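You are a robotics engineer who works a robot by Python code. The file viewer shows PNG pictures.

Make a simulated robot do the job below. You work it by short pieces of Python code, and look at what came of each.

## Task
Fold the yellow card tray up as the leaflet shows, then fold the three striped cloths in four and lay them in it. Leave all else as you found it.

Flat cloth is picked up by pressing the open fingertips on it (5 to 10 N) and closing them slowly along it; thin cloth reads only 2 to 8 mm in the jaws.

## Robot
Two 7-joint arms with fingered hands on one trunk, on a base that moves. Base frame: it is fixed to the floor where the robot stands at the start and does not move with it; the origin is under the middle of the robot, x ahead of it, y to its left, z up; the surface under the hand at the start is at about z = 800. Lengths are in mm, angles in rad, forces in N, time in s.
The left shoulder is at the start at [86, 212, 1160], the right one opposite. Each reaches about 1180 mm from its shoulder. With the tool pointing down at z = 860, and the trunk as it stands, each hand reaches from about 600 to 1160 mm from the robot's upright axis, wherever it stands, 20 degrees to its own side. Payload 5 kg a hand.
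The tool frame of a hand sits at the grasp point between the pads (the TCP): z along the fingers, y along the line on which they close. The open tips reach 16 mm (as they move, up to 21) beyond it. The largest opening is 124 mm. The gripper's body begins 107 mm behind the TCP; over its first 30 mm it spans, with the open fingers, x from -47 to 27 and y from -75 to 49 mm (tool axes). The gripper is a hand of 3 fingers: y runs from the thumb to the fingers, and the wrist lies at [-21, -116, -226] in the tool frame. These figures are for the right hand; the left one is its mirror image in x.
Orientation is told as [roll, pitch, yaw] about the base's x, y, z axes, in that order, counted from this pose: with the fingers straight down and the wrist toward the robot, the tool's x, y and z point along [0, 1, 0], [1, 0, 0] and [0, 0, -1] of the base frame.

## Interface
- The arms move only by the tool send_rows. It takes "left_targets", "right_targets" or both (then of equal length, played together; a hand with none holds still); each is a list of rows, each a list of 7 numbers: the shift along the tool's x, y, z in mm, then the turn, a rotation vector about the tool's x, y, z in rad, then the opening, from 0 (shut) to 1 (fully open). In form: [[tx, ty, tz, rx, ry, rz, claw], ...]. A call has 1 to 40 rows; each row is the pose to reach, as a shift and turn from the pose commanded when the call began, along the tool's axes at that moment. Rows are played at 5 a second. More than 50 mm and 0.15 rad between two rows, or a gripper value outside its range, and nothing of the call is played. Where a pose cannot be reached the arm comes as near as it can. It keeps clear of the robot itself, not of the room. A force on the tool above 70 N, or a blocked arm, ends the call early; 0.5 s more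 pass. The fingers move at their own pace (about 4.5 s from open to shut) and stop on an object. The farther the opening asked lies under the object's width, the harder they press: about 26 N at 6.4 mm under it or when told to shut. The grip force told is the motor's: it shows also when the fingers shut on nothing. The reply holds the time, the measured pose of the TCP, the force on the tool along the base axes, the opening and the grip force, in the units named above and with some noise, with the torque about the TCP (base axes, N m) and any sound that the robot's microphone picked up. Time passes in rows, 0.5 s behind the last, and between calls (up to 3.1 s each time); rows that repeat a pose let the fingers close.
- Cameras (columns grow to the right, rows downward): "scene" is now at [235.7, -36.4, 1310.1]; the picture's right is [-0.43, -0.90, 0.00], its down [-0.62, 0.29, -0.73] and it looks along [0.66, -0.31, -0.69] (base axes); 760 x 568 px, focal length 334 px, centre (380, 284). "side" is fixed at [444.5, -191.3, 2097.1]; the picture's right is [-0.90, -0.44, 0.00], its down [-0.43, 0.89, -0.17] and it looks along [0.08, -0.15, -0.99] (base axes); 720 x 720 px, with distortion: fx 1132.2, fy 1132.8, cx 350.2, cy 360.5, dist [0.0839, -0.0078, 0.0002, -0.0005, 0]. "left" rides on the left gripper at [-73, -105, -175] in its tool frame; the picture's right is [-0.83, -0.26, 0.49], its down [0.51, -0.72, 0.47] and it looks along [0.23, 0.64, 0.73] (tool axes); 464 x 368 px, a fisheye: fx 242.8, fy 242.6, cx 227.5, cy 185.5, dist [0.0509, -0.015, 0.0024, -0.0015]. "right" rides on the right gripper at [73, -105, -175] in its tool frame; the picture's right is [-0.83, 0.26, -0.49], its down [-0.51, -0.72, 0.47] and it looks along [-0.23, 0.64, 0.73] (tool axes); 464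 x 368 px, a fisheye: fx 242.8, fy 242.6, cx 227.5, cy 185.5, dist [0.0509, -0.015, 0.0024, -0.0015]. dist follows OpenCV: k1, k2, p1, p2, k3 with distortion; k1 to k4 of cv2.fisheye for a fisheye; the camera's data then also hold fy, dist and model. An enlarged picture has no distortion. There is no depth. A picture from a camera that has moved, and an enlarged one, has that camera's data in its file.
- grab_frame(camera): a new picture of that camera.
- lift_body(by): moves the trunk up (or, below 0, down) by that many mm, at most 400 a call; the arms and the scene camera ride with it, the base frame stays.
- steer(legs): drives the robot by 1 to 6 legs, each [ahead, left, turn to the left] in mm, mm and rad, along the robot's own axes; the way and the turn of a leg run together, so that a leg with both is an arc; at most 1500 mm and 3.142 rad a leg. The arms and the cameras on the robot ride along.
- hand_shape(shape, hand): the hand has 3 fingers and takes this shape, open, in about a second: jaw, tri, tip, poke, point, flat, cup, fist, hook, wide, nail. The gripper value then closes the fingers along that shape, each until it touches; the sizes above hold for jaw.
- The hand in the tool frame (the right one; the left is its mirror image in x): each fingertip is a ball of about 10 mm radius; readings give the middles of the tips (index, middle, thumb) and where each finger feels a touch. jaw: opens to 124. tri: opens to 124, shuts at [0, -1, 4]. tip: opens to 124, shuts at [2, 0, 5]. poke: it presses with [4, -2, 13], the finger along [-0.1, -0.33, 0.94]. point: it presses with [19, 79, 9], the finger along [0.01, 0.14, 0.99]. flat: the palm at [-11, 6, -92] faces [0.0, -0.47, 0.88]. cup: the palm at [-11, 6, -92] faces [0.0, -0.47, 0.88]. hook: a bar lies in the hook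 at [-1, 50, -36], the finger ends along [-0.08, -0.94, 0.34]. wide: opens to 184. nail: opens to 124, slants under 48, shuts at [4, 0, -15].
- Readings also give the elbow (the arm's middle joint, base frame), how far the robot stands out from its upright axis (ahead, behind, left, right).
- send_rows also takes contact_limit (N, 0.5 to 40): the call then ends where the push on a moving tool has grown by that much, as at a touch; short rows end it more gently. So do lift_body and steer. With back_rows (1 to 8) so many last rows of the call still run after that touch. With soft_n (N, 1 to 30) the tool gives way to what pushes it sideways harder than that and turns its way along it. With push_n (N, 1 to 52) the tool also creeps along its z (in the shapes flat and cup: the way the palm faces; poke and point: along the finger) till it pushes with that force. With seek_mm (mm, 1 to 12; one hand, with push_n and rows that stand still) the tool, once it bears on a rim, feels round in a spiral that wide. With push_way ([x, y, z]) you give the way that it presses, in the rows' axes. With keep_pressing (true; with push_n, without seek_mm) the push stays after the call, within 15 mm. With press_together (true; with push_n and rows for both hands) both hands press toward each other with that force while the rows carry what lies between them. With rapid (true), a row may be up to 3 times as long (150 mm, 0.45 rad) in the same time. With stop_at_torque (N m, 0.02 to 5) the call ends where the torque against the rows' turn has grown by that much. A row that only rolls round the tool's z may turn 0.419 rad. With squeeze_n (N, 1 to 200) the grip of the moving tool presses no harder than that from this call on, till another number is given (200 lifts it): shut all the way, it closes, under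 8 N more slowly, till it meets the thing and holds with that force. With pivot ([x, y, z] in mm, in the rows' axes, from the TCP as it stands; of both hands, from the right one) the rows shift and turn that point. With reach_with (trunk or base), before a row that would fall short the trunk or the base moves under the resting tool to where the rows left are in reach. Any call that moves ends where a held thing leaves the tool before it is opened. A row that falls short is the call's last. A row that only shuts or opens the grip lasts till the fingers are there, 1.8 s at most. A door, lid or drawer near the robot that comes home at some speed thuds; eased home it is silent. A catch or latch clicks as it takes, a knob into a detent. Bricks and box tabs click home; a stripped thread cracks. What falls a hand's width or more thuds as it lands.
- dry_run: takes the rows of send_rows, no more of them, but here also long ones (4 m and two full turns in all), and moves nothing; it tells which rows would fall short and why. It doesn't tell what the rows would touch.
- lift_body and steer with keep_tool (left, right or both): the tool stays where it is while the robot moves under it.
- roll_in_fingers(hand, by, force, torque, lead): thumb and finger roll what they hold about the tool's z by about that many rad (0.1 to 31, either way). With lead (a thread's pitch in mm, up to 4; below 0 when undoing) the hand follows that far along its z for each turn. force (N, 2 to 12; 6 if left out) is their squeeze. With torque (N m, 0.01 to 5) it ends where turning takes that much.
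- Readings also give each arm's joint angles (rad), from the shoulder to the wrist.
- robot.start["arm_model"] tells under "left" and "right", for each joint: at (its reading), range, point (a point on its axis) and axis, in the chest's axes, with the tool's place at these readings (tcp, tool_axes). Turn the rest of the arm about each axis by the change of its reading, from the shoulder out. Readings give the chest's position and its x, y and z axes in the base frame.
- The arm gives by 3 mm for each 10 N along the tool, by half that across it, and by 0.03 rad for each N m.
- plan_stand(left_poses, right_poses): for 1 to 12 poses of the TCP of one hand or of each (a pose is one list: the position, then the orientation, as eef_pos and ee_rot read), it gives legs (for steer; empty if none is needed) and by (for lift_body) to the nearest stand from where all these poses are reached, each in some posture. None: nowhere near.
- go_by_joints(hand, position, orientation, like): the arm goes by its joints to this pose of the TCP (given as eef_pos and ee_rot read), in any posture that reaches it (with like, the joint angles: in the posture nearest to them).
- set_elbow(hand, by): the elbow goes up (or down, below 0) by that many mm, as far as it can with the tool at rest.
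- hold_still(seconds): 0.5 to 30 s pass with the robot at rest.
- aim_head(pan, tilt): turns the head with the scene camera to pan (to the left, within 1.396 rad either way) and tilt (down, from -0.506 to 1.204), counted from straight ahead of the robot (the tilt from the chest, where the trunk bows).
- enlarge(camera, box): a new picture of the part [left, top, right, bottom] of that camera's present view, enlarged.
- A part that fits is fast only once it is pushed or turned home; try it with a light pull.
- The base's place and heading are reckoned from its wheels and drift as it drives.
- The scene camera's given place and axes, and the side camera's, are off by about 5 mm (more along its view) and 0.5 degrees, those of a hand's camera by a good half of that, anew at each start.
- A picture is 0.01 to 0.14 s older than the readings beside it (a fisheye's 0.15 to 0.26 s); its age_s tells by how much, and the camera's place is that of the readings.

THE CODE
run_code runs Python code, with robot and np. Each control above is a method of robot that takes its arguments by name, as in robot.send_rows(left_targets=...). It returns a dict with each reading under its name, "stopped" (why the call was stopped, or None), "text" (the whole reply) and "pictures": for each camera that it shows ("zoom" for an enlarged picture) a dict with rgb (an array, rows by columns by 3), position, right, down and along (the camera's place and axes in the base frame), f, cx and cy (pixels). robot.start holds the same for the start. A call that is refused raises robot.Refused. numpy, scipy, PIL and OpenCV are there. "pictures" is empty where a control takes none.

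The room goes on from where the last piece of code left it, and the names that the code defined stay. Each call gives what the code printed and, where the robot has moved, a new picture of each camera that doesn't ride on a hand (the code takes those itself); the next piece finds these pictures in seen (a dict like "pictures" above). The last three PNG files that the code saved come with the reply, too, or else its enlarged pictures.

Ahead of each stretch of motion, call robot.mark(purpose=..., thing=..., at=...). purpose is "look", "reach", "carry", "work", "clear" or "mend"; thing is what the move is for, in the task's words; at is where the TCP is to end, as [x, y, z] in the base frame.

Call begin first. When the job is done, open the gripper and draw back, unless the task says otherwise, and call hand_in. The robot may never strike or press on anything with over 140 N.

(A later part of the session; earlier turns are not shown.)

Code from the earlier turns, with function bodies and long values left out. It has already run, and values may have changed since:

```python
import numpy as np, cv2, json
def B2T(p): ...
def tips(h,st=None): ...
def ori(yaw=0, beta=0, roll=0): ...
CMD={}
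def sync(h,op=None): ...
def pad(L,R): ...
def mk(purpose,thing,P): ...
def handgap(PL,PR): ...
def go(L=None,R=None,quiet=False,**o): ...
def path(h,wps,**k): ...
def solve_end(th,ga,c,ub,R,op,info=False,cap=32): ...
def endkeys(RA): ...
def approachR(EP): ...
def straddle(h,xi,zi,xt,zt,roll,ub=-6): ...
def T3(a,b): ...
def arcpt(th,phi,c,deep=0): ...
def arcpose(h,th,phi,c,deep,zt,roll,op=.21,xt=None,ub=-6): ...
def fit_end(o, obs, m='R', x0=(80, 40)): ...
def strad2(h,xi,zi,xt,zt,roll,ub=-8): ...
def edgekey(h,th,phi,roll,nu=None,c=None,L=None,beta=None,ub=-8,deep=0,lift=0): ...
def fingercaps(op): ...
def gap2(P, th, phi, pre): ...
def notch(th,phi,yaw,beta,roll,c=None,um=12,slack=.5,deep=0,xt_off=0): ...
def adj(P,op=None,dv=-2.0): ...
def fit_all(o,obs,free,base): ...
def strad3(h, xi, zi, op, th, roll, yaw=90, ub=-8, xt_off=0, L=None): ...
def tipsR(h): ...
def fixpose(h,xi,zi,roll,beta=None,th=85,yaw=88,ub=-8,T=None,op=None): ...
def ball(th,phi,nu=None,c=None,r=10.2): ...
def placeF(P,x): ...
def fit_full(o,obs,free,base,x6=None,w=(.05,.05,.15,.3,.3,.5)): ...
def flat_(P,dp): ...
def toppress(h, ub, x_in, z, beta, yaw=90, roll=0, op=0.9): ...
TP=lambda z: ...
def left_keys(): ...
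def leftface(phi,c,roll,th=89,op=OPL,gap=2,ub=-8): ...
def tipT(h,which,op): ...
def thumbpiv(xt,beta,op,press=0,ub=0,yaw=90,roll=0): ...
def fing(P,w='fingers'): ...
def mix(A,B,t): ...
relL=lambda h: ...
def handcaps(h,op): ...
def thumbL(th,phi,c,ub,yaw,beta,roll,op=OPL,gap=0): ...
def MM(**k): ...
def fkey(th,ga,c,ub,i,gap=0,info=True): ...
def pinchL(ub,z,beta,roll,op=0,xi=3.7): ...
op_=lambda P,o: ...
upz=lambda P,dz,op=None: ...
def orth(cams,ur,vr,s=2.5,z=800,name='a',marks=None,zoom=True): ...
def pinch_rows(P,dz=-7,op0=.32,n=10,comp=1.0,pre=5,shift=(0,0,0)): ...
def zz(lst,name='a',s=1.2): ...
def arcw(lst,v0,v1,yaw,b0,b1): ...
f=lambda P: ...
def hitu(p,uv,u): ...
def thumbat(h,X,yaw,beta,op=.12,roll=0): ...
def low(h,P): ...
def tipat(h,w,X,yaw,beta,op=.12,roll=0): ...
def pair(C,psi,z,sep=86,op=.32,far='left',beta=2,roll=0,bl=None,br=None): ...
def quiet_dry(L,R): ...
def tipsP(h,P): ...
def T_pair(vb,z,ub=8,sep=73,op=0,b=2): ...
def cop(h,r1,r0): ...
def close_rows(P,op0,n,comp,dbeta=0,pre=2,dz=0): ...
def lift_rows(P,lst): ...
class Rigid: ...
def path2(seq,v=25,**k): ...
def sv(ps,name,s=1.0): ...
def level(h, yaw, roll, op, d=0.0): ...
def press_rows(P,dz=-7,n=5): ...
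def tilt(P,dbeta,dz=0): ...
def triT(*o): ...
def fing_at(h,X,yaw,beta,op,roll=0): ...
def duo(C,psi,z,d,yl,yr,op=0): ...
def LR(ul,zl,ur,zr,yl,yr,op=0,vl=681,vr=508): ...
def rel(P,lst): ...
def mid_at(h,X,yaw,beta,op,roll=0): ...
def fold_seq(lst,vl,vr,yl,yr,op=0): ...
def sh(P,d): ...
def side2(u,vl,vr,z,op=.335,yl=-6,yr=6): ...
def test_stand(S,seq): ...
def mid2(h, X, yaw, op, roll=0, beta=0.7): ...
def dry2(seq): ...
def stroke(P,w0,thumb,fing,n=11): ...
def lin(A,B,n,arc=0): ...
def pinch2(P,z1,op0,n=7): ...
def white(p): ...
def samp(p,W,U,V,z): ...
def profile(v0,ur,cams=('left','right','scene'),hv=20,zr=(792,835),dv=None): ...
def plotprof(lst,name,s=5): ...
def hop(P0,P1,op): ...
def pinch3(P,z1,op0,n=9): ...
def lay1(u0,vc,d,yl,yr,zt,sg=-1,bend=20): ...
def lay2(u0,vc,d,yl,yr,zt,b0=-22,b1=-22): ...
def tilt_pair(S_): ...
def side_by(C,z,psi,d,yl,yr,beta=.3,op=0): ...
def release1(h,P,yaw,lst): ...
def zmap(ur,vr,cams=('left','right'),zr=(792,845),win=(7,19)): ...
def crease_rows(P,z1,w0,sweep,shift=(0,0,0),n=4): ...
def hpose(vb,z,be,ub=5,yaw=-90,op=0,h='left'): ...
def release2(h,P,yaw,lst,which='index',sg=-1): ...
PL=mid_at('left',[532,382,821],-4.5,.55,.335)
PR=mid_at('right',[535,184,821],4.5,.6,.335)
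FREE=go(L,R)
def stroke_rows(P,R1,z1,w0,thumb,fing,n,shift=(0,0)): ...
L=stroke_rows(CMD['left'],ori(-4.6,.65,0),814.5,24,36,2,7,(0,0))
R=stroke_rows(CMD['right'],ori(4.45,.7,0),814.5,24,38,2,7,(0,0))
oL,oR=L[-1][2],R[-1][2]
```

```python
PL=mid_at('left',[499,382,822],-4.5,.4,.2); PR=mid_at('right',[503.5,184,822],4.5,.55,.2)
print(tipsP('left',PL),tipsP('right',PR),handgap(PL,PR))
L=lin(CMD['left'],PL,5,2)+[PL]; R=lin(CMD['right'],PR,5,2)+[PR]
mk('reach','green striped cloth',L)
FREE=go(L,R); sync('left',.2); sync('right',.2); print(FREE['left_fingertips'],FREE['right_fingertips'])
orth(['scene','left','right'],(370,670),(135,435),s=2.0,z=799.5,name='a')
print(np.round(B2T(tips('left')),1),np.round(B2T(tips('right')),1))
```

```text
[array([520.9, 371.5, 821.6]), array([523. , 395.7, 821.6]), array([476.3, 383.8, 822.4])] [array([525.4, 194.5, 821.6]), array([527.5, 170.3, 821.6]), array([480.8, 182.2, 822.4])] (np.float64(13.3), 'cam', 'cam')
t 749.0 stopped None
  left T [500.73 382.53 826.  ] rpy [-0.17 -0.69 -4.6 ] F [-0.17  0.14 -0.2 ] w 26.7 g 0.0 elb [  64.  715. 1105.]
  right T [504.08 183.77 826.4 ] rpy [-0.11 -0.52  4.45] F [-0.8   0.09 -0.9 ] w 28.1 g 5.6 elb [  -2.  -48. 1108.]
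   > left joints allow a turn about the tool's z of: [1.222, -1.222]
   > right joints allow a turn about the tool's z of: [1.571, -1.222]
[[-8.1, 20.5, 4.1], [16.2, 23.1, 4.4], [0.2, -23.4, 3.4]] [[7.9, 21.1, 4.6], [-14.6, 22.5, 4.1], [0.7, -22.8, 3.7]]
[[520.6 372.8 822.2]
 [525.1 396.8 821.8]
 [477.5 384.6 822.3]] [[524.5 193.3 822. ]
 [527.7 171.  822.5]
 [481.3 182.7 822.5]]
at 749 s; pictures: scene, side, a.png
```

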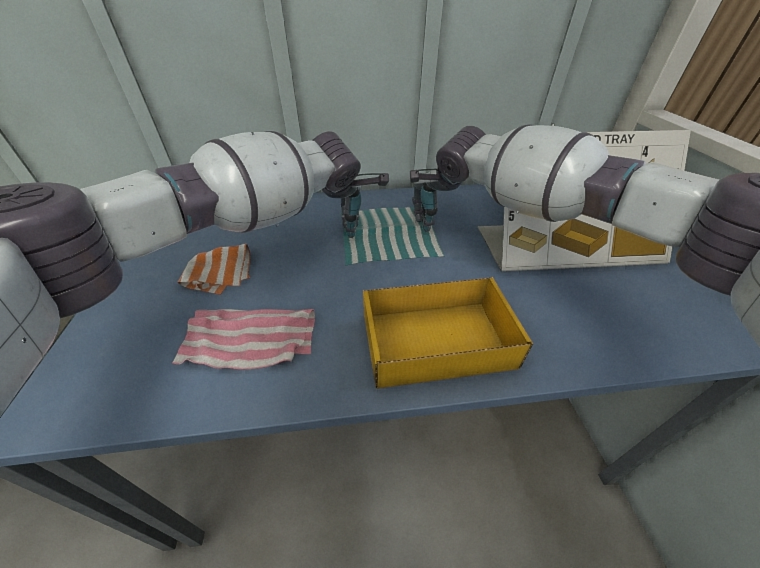

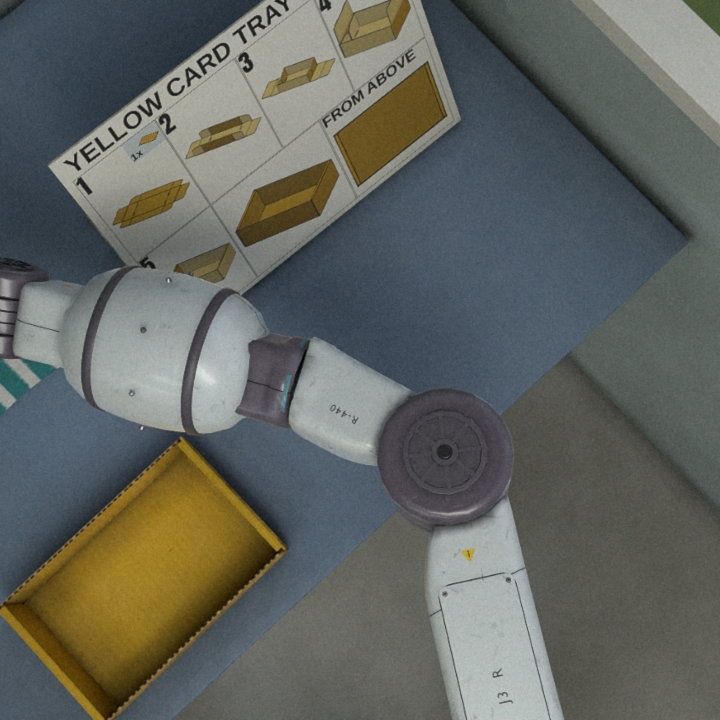

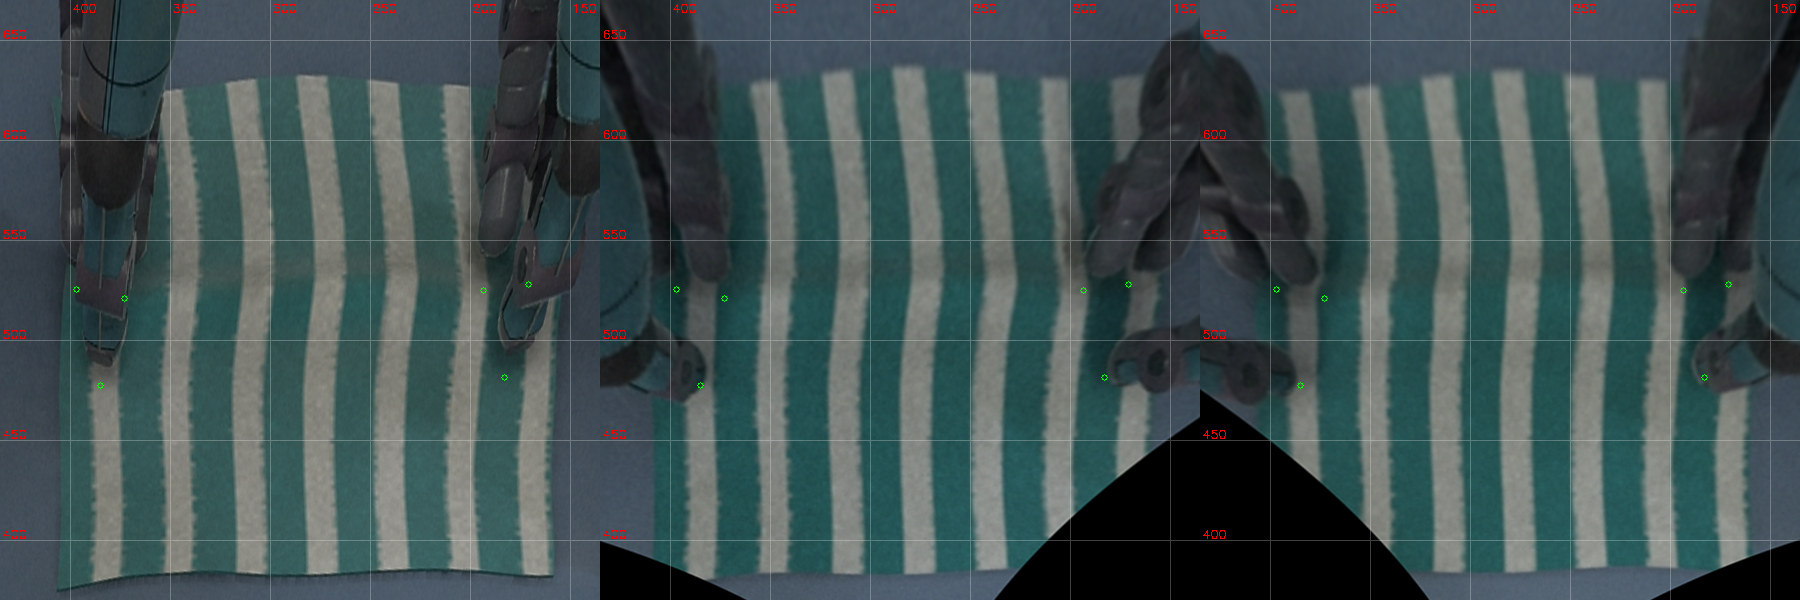

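```python
CMD['left']=(CMD['left'][0],CMD['left'][1],.2); 
def crease_rows2(P,R1,z1,w0,sweep,shift=(0,0),n=4):
    A=(np.array([P[0][0]+shift[0],P[0][1]+shift[1],z1]),R1,w0/124); S_=stroke(A,w0,-sweep,0,n)
    return lin(P,A,3)+[A]+S_+[S_[-1],S_[-1],upz(S_[-1],14),upz(S_[-1],30)]
L=crease_rows2(CMD['left'],ori(-4.6,.45,0),814.5,25.5,13,(-2.5,0),3); R=crease_rows2(CMD['right'],CMD['right'][1],814.5,25.5,13,(-1.5,0),3); oL,oR=L[-1][2],R[-1][2]
mk('work','green striped cloth',L)
r=go(L,R,push_n=7.5); sync('left',oL); sync('right',oR)
orth(['scene','left','right'],(370,670),(135,435),s=2.0,z=799.5,name='a')
plotprof([('v%d'%v,profile(v,(400,660),cams=('left','right'),hv=18)) for v in (350,285,220)],'b')
zz([('scene',[510,285,805],140),('left',[510,190,805],50),('right',[505,380,805],50)],'c',1.0)
```

```text
t 752.1 stopped stopped in row 11 (right hand): the held thing left the tool; the commanded pose is now the measured one
  left T [504.01 381.22 829.1 ] rpy [ 0.4  -0.17 -4.54] F [-0.17  0.14 -0.1 ] w 9.3 g 2.5 elb [  65.  708. 1104.]
  right T [508.86 184.29 826.2 ] rpy [ 0.11 -0.29  4.45] F [-0.7   0.36 -1.  ] w 12.8 g 0.0 elb [   1.  -44. 1103.]
   > left joints allow a turn about the tool's z of: [1.222, -1.222]
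   > right joints allow a turn about the tool's z of: [1.571, -1.222]
   > stopped in row 11 (right hand): the held thing left the tool; the commanded pose is now the measured one
at 752 s; pictures: scene, side, a.png, b.png, c.png
```

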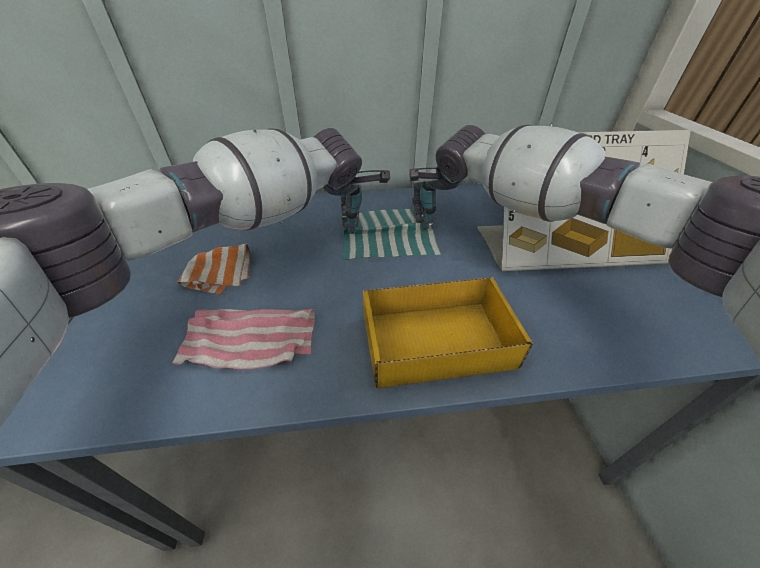

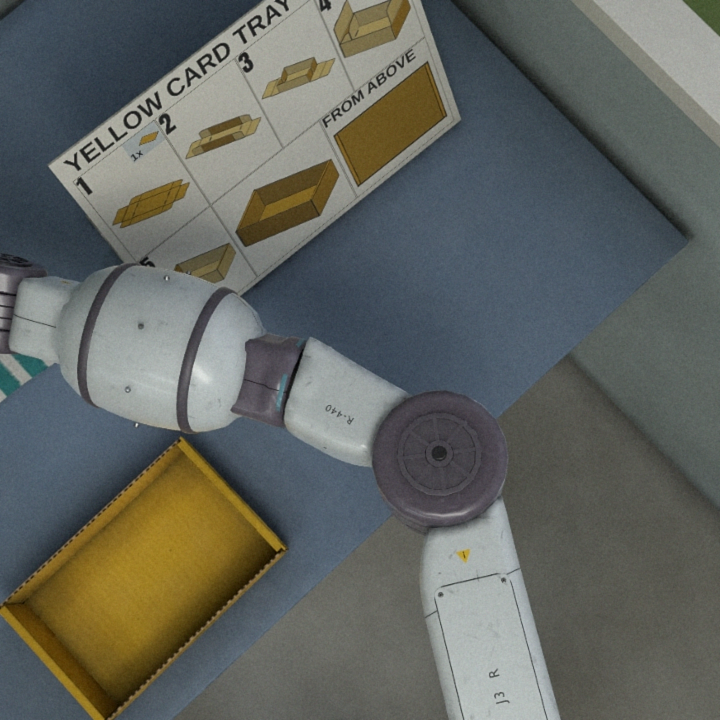

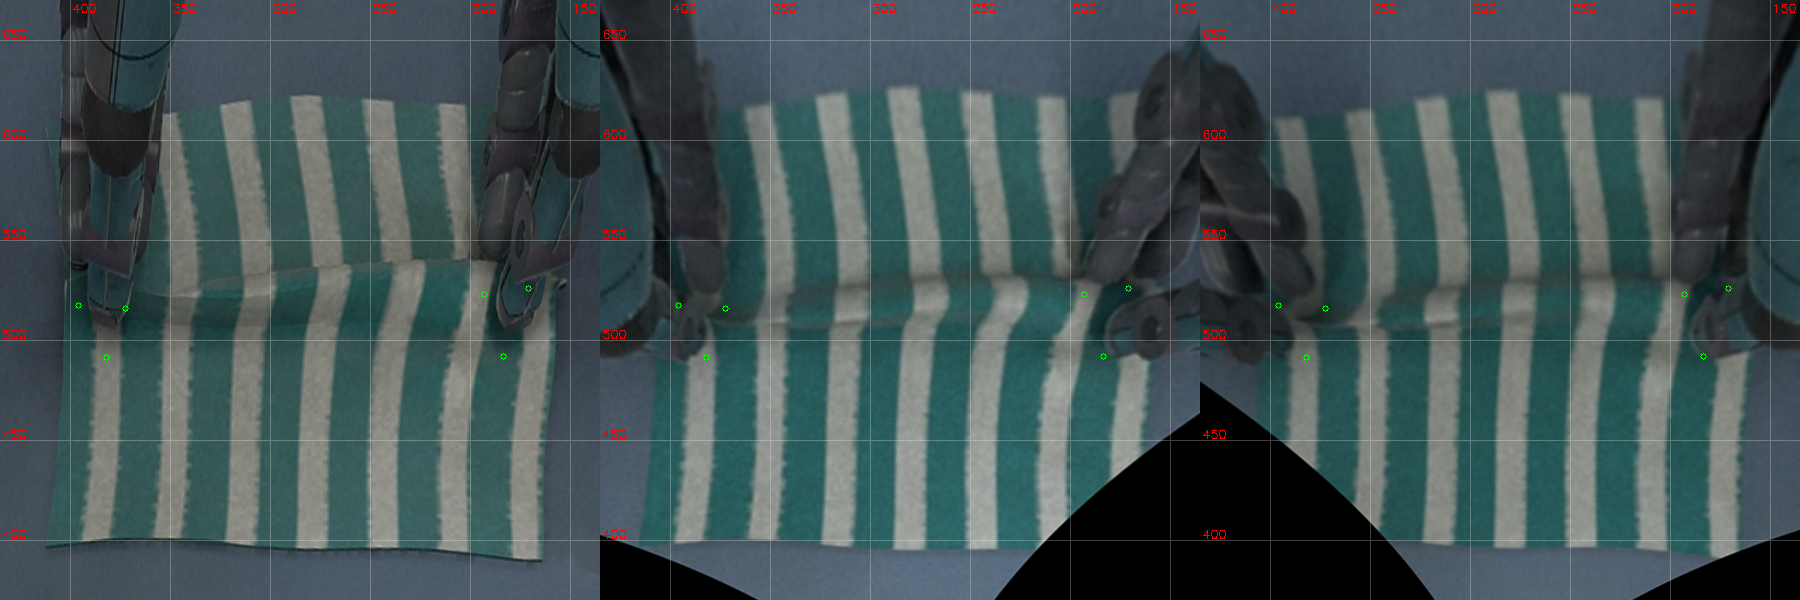

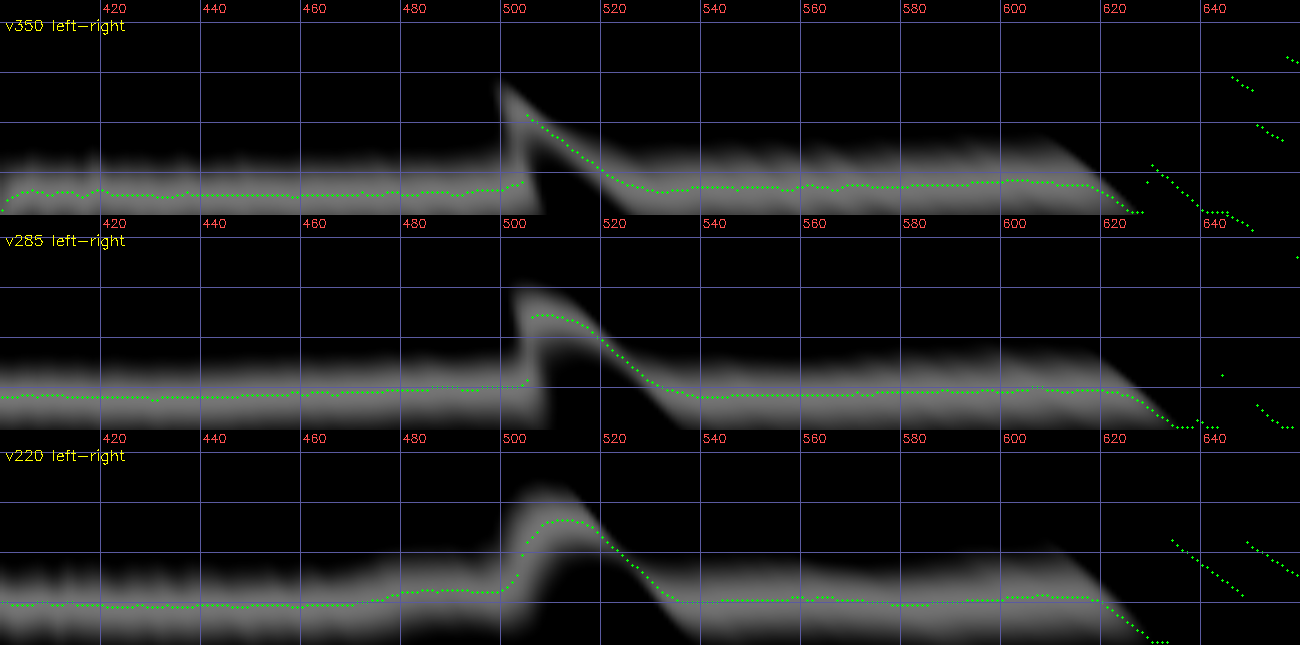

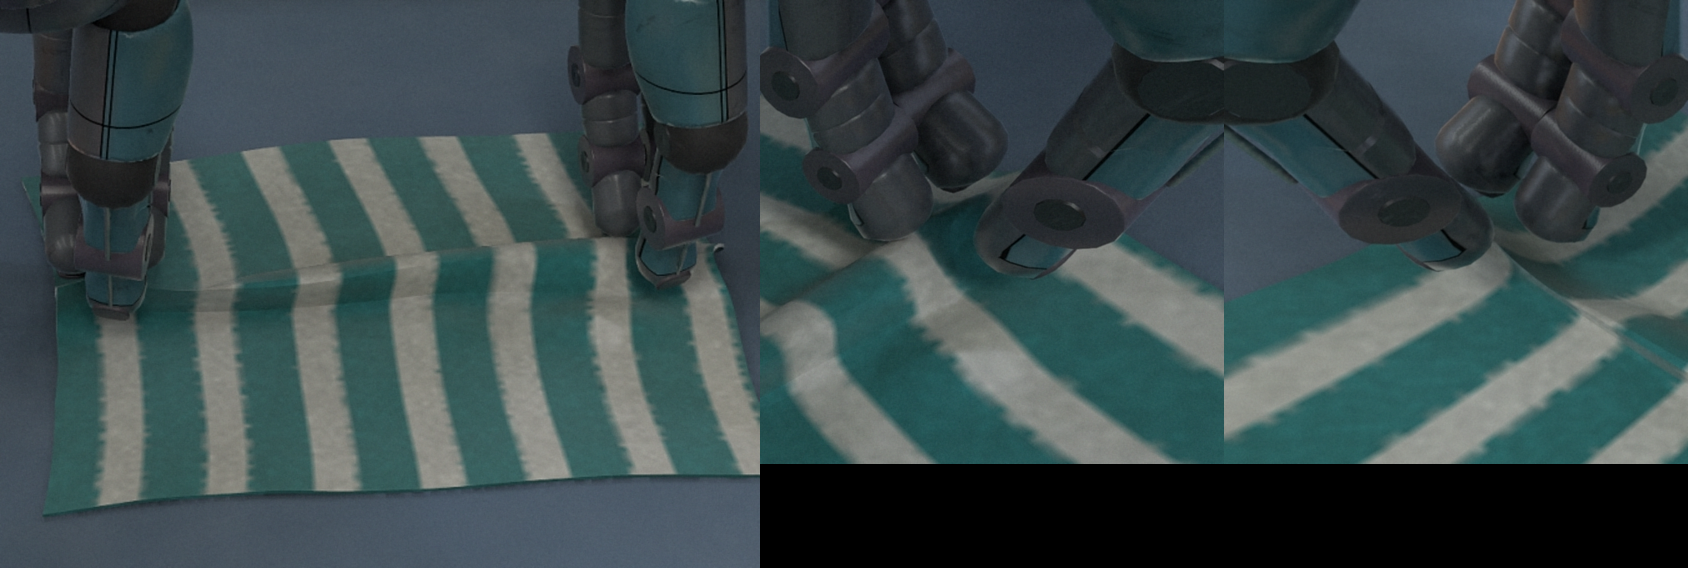

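```python
PL=mid_at('left',[505.5,382,811],-4.5,.45,.16); PR=mid_at('right',[507,184,811],4.5,.55,.215)
print(tipsP('left',PL),tipsP('right',PR))
def regrip(P0,P1,op,n):
    a=(np.array([*(P0[0][:2]*.5+P1[0][:2]*.5),P0[0][2]+1]),P1[1],(P0[2]+op)/2); b=(np.array([*P1[0][:2],P0[0][2]]),P1[1],op)
    return [a,b]+pinch3(b,815,op,n)
L=regrip(CMD['left'],PL,.16,6); R=regrip(CMD['right'],PR,.215,6)
mk('reach','green striped cloth',L)
r=go(L,R,push_n=6); CMD['left']=op_(CMD['left'],0); CMD['right']=op_(CMD['right'],0); print(r['left_fingertips'],r['right_fingertips'])
orth(['scene','left','right'],(370,670),(135,435),s=2.0,z=799.5,name='a')
zz([('scene',[510,285,805],140),('left',[510,190,810],50),('right',[505,380,810],50)],'c',1.0)
```

```text
[array([525. , 371.7, 810.6]), array([527. , 395.8, 810.6]), array([485.3, 383.6, 811.4])] [array([529.8, 194.5, 810.6]), array([531.9, 170.4, 810.6]), array([483.4, 182.1, 811.4])]
t 755.8 stopped None
  left T [505.43 380.95 814.4 ] rpy [-0.29 -0.86 -4.54] F [-0.46 -0.96  5.6 ] w 3.8 g 26.0 elb [  63.  707. 1092.]
  right T [507.1  184.84 813.3 ] rpy [ 0.29 -0.92  4.51] F [-0.17  0.91  6.6 ] w 6.7 g 25.7 elb [  -1.  -44. 1094.]
   > left_mean force: [0.04, -0.03, 6.75]
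   > right_mean force: [-0.53, 0.18, 6.6]
   > right_touch: [[13.4, 12.3, 15.8], -, -]
   > left joints allow a turn about the tool's z of: [1.222, -1.222]
   > right joints allow a turn about the tool's z of: [1.571, -1.222]
[[-6.8, 10.9, 4.3], [14.7, 7.1, 2.9], [-0.2, -7.6, 2.0]] [[8.2, 11.7, 4.5], [-16.4, 11.3, 4.8], [1.7, -7.4, 1.5]]
at 756 s; pictures: scene, side, a.png, c.png
```

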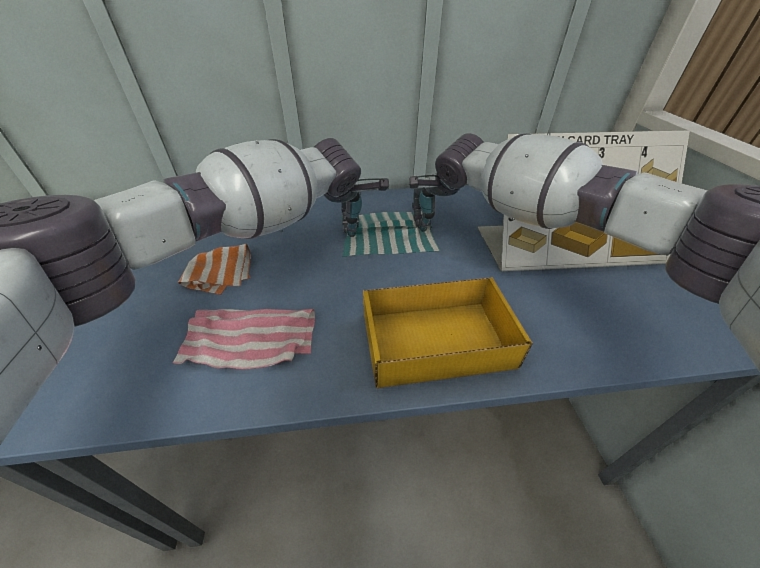

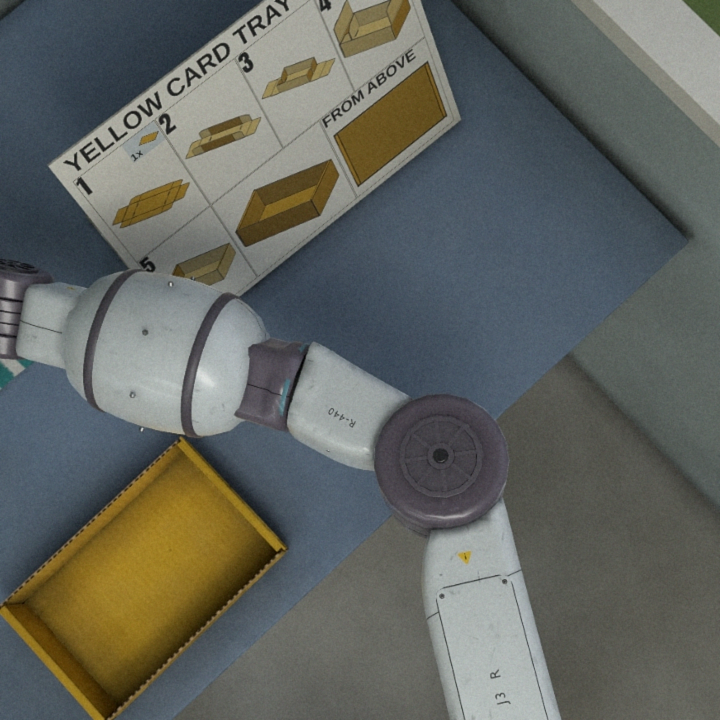

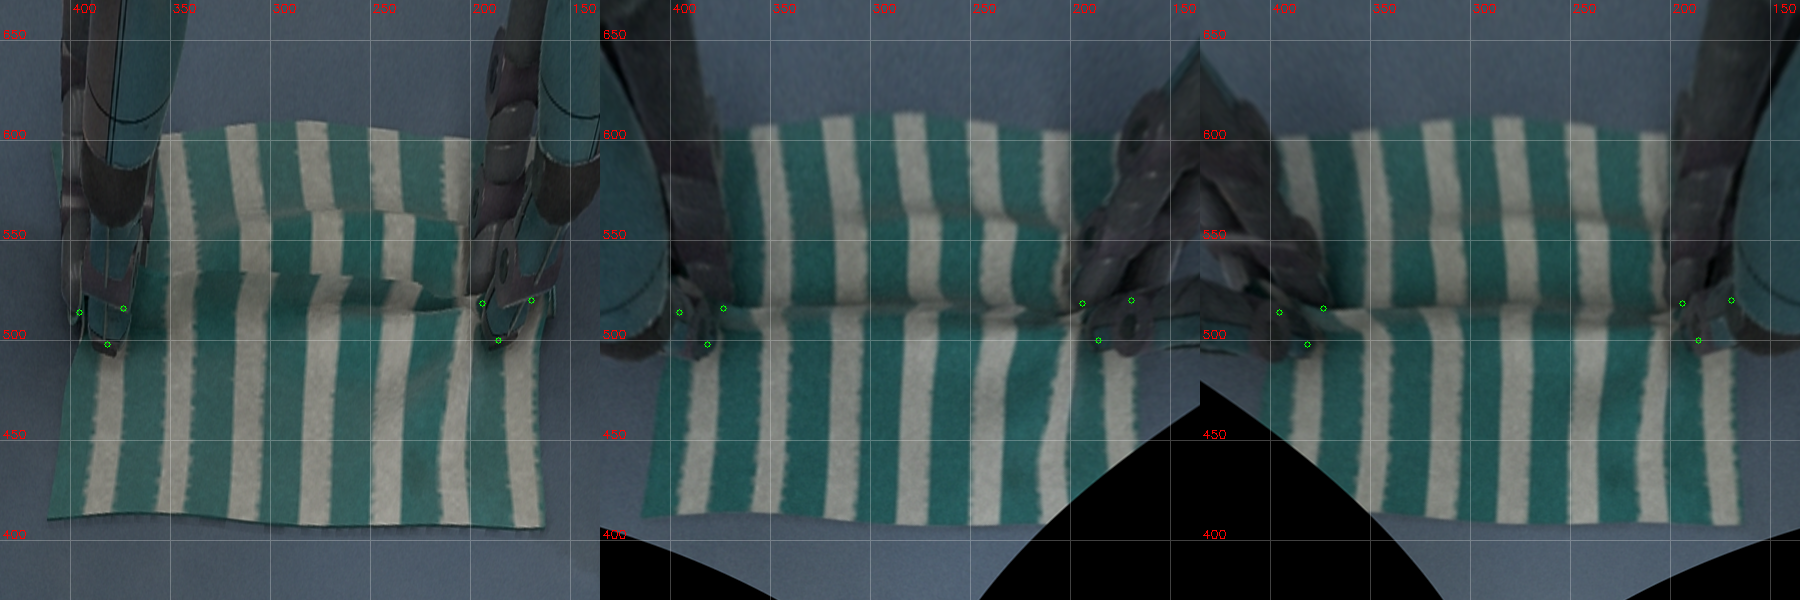

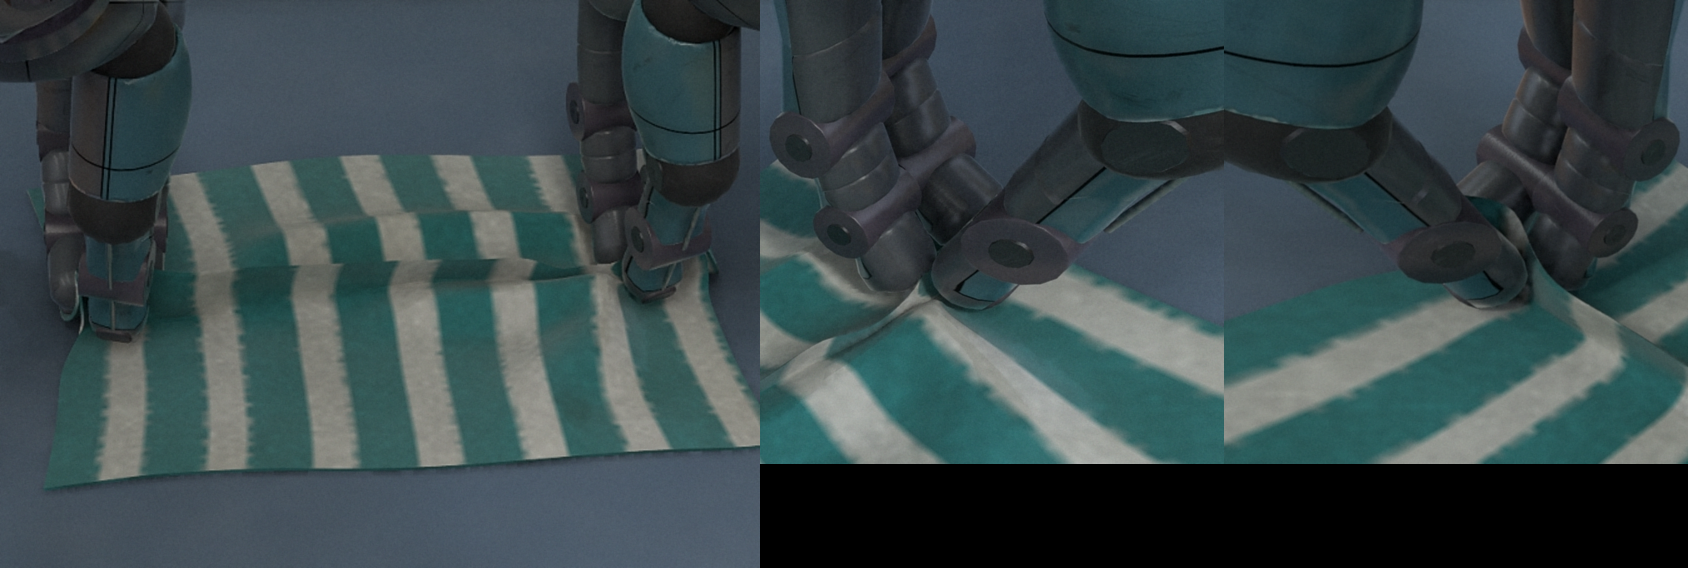

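```python
L=[upz(CMD['left'],z) for z in (6,13,22,32,44)]; R=[upz(CMD['right'],z) for z in (6,13,22,32,44)]
L=[(p+[0,.4*(i+1),0],R_,o) for i,(p,R_,o) in enumerate(L)]; R=[(p-[0,.4*(i+1),0],R_,o) for i,(p,R_,o) in enumerate(R)]
mk('work','green striped cloth',L)
r=go(L,R); sync('left',0); sync('right',0); print(r['left_fingertips'],r['right_fingertips'])
zz([('scene',[505,285,825],150),('left',[505,260,830],120),('right',[505,300,830],120)],'a',1.0)
zz([('scene',[505,390,845],45),('scene',[507,180,845],45),('left',[507,190,845],45)],'b',0.9)
```

```text
t 757.2 stopped None
  left T [505.93 383.34 853.9 ] rpy [-0.17 -0.69 -4.54] F [-0.13 -2.99 -0.3 ] w 3.8 g 25.5 elb [  64.  714. 1109.]
  right T [507.5  183.92 852.1 ] rpy [ 0.29 -0.63  4.57] F [-0.71  3.18 -0.7 ] w 6.4 g 26.3 elb [  -1.  -48. 1109.]
   > left joints allow a turn about the tool's z of: [1.222, -1.222]
   > right joints allow a turn about the tool's z of: [1.571, -1.222]
[[-6.8, 10.9, 4.3], [14.7, 7.1, 2.9], [-0.2, -7.6, 2.0]] [[7.3, 12.4, 3.9], [-16.1, 10.6, 4.0], [1.3, -7.4, 0.5]]
at 759 s; pictures: scene, side, a.png, b.png
```

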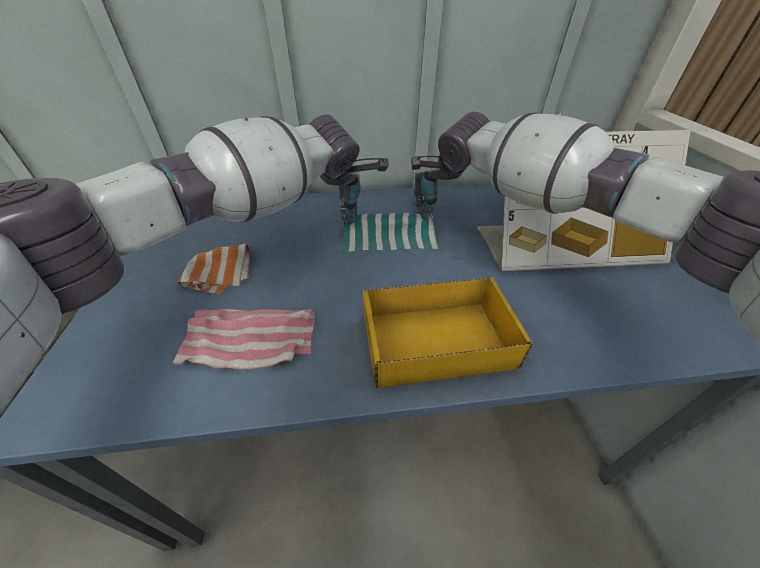

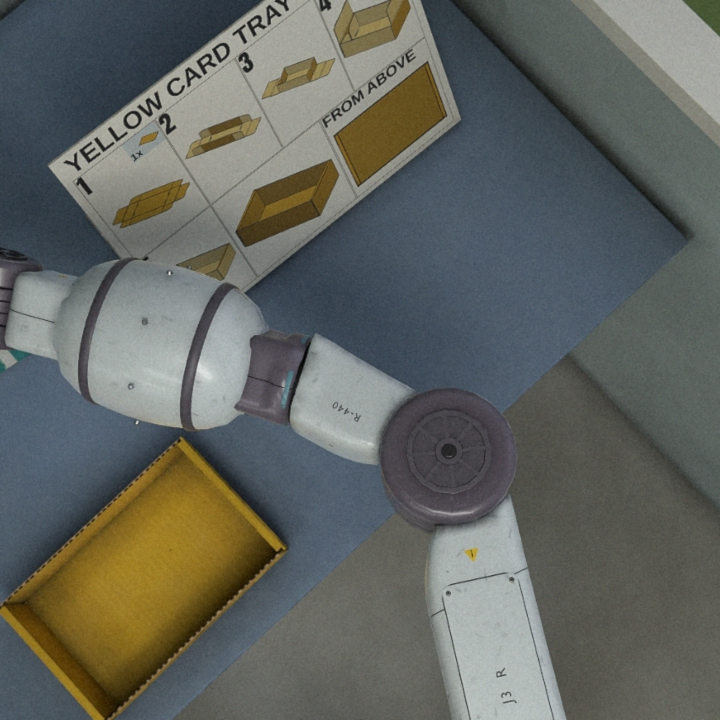

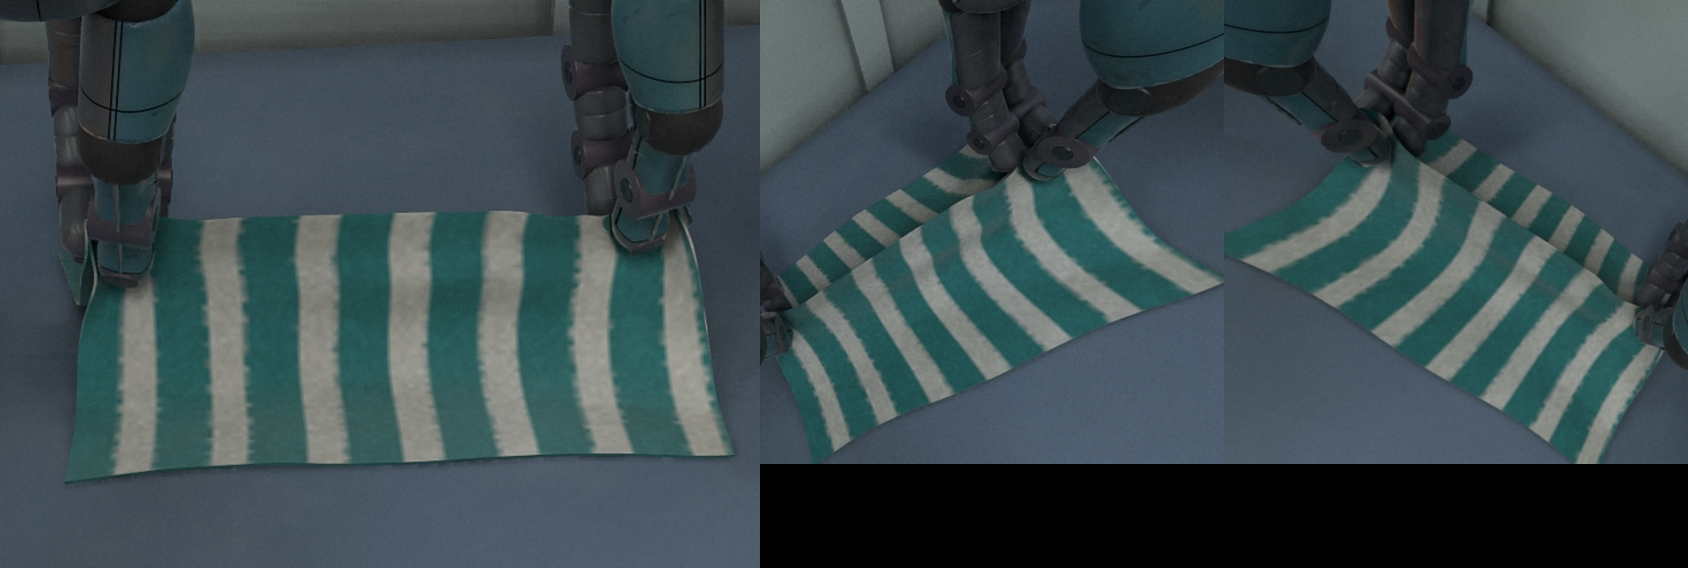

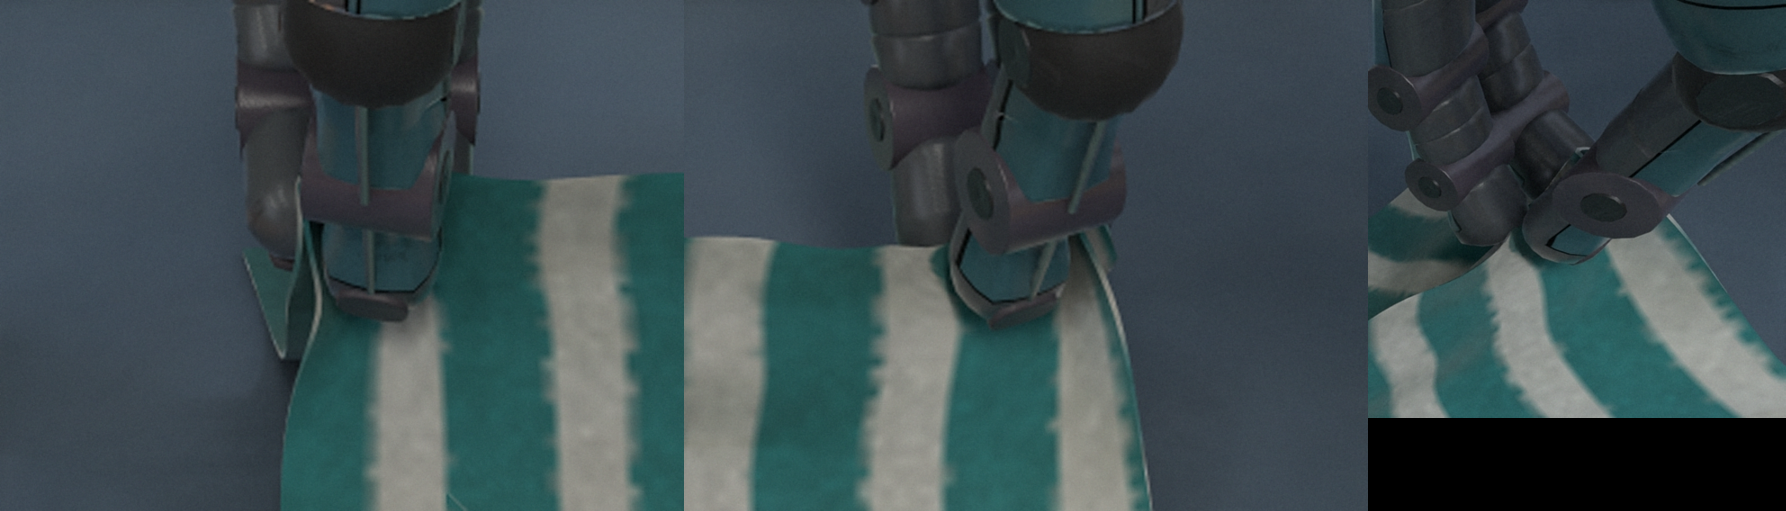

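```python
pl,pr=CMD['left'][0],CMD['right'][0]; d0=np.linalg.norm((pl-pr)[:2]); psi0=-np.degrees(np.arctan2(pl[0]-pr[0],pl[1]-pr[1])); print(d0,psi0)
YL,YR=-4.54-psi0,4.57-psi0; d1=d0-0.5
seqA=[side_by((500,292),905,0,d1,YL,YR,0),side_by((430,350),945,0,d1,YL,YR,-8),side_by((322,410),932,0,d1,YL,YR,-22)]
seqB=lay2(322,410,d1,YL,YR,908)
print(dry2(seqA+seqB+[side_by((440,410),880,0,d1,YL,YR,0),pair((400,410),0,860,sep=70,op=.42,roll=1.8,beta=.7),pair((400,410),0,814,sep=70,op=.42,roll=1.8,beta=.7),pair((380,400),0,1010,sep=70,op=0,roll=1.8,beta=.7),T_pair(80,1010),T_pair(-40,825)]))
L,R=path2(seqA,v=19); t=quiet_dry(L,R); print(t,len(L),min(handgap(a,b)[0] for a,b in zip(L,R)))
if t.startswith('every'):
    mk('work','green striped cloth',L)
    r=go(L,R)
    zz([('scene',[322,410,865],165),('left',[322,400,870],130),('right',[322,420,870],130)],'a',1.0)
    zz([('scene',[322,515,870],95),('scene',[322,305,870],95)],'b',1.0)
```

```text
199.42319323488934 0.4491343344848693
every row is in reach
every row is in reach 17 14.3
t 763.3 stopped None
  left T [322.65 508.72 933.4 ] rpy [-1.89 22.   -5.29] F [-0.02 -3.27 -0.2 ] w 3.2 g 26.4 elb [   8.  871. 1155.]
  right T [322.9  309.83 930.9 ] rpy [ 1.26 21.89  4.11] F [ 0.04  3.72 -0.9 ] w 6.1 g 26.0 elb [   3.  -46. 1165.]
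   > left joints allow a turn about the tool's z of: [2.094, -2.094]
   > right joints allow a turn about the tool's z of: [2.094, -2.094]
at 764 s; pictures: scene, side, a.png, b.png
```

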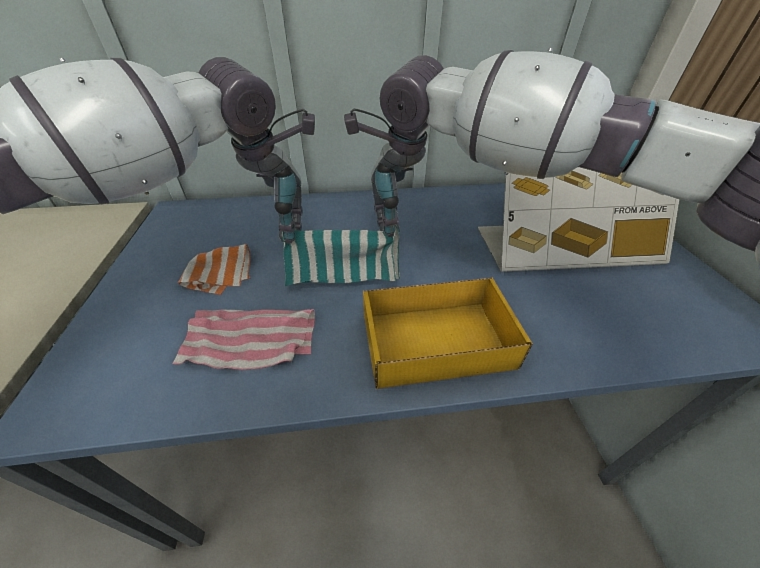

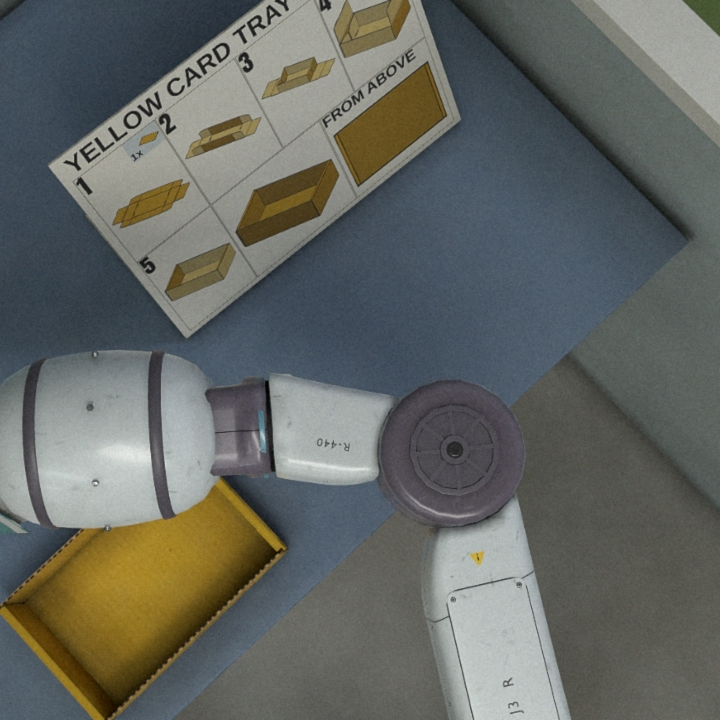

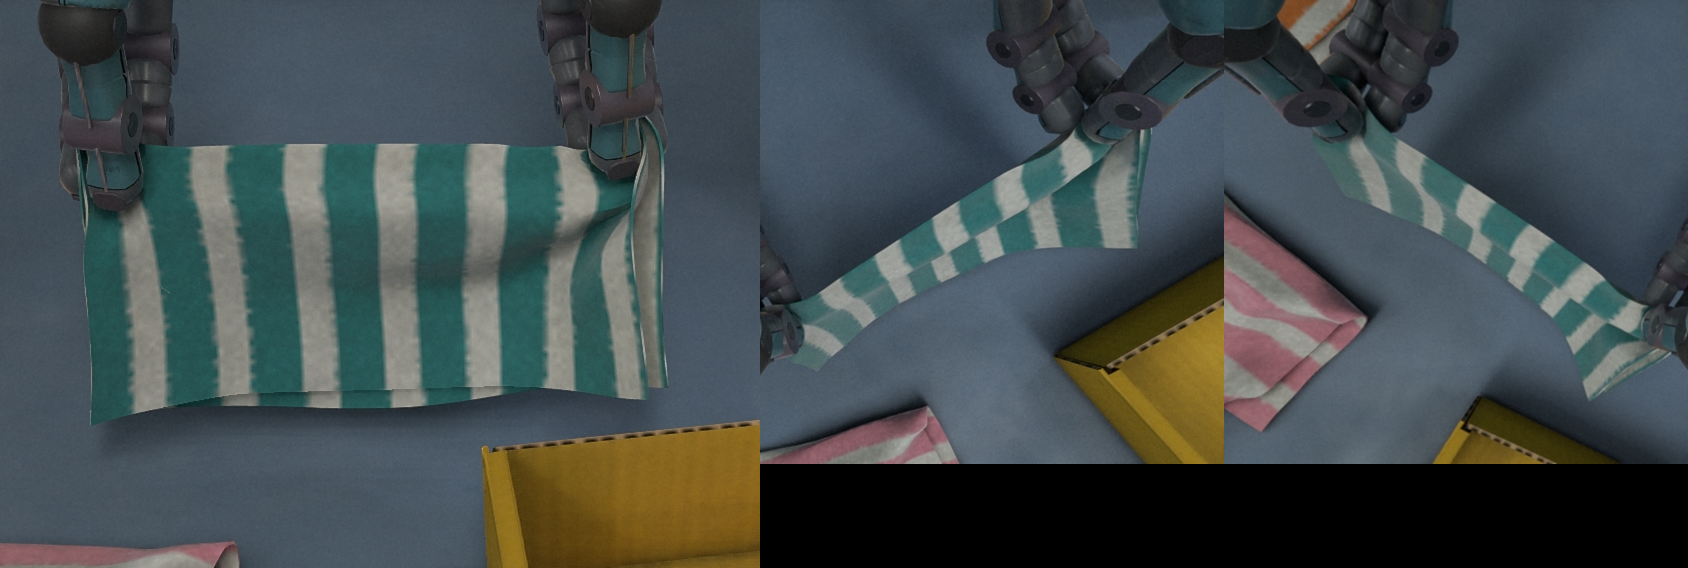

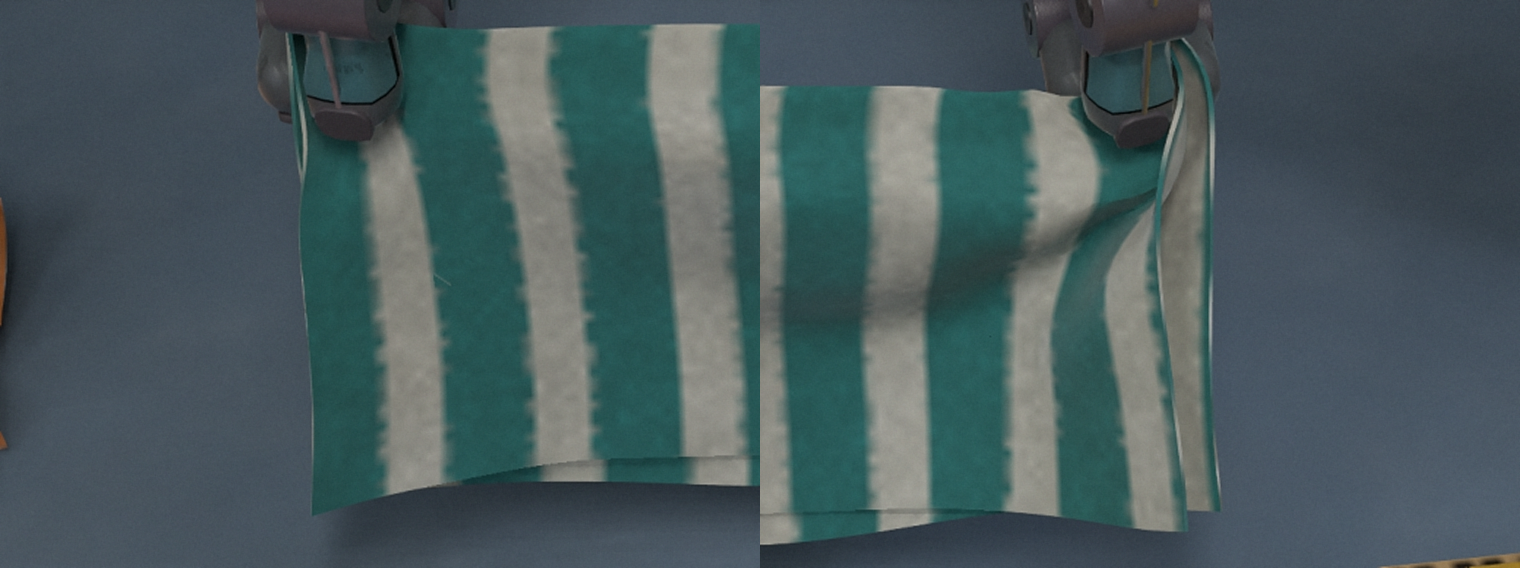

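```python
seqB=lay2(322,410,d1-1.5,YL,YR,913)
L,R=path2(seqB,v=13); print(len(L),quiet_dry(L,R))
mk('work','green striped cloth',L)
r=go(L,R)
zz([('scene',[390,410,810],165)],'c',1.0)
if not r['stopped']:
    lst=[(0,0,.09,-21),(0,1,.16,-18),(1,2,.23,-14),(3,4,.29,-10),(4,9,.34,-6),(4,20,.335,-3),(0,36,.335,0)]
    L=release1('left',CMD['left'],YL,lst); R=release1('right',CMD['right'],YR,lst)
    L+=path('left',[(np.array([445,478,885.]),ori(-38,.4,-.5),.3)],v=22,start=L[-1]); R+=path('right',[(np.array([400,318,885.]),ori(42,.4,-.5),.3)],v=22,start=R[-1])
    L,R=pad(L,R); g=[handgap(a,b)[0] for a,b in zip(L,R)]; t=quiet_dry(L,R); print(len(L),g,t)
    if min(g)>4 and t.startswith('every'):
        mk('clear','green striped cloth',L)
        r=go(L,R)
zz([('scene',[390,410,810],165),('left',[395,410,810],140),('right',[395,410,810],140)],'a',1.0)
orth(['scene','left','right'],(290,490),(260,560),s=2.0,z=802,name='b')
```

```text
15 every row is in reach
t 767.4 stopped None
  left T [440.65 508.67 822.7 ] rpy [-1.89 22.12 -5.35] F [-0.   -2.28 -0.1 ] w 3.2 g 25.8 elb [  47.  777. 1103.]
  right T [440.93 310.23 821.9 ] rpy [ 1.6  22.23  4.34] F [-0.13  3.1  -0.7 ] w 6.1 g 26.2 elb [  45.   49. 1108.]
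   > left joints allow a turn about the tool's z of: [1.047, -1.222]
   > right joints allow a turn about the tool's z of: [1.222, -1.047]
15 [np.float64(12.5), np.float64(11.8), np.float64(10.9), np.float64(10.0), np.float64(9.4), np.float64(9.5), np.float64(10.1), np.float64(17.7), np.float64(33.6), np.float64(55.3), np.float64(77.7), np.float64(92.1), np.float64(82.2), np.float64(75.8), np.float64(73.0)] every row is in reach
t 771.5 stopped None
  left T [445.57 478.58 885.5 ] rpy [ -0.69  -0.11 -38.06] F [-0.1  0.5  0. ] w 38.6 g 0.0 elb [  21.  844. 1113.]
  right T [400.44 316.42 883.4 ] rpy [-0.8  -0.4  41.81] F [-0.63 -0.05 -0.9 ] w 38.0 g 0.0 elb [ -10.  -64. 1124.]
   > left joints allow a turn about the tool's z of: [1.222, -2.618]
   > right joints allow a turn about the tool's z of: [3.316, -1.92]
at 772 s; pictures: scene, side, c.png, a.png, b.png
```

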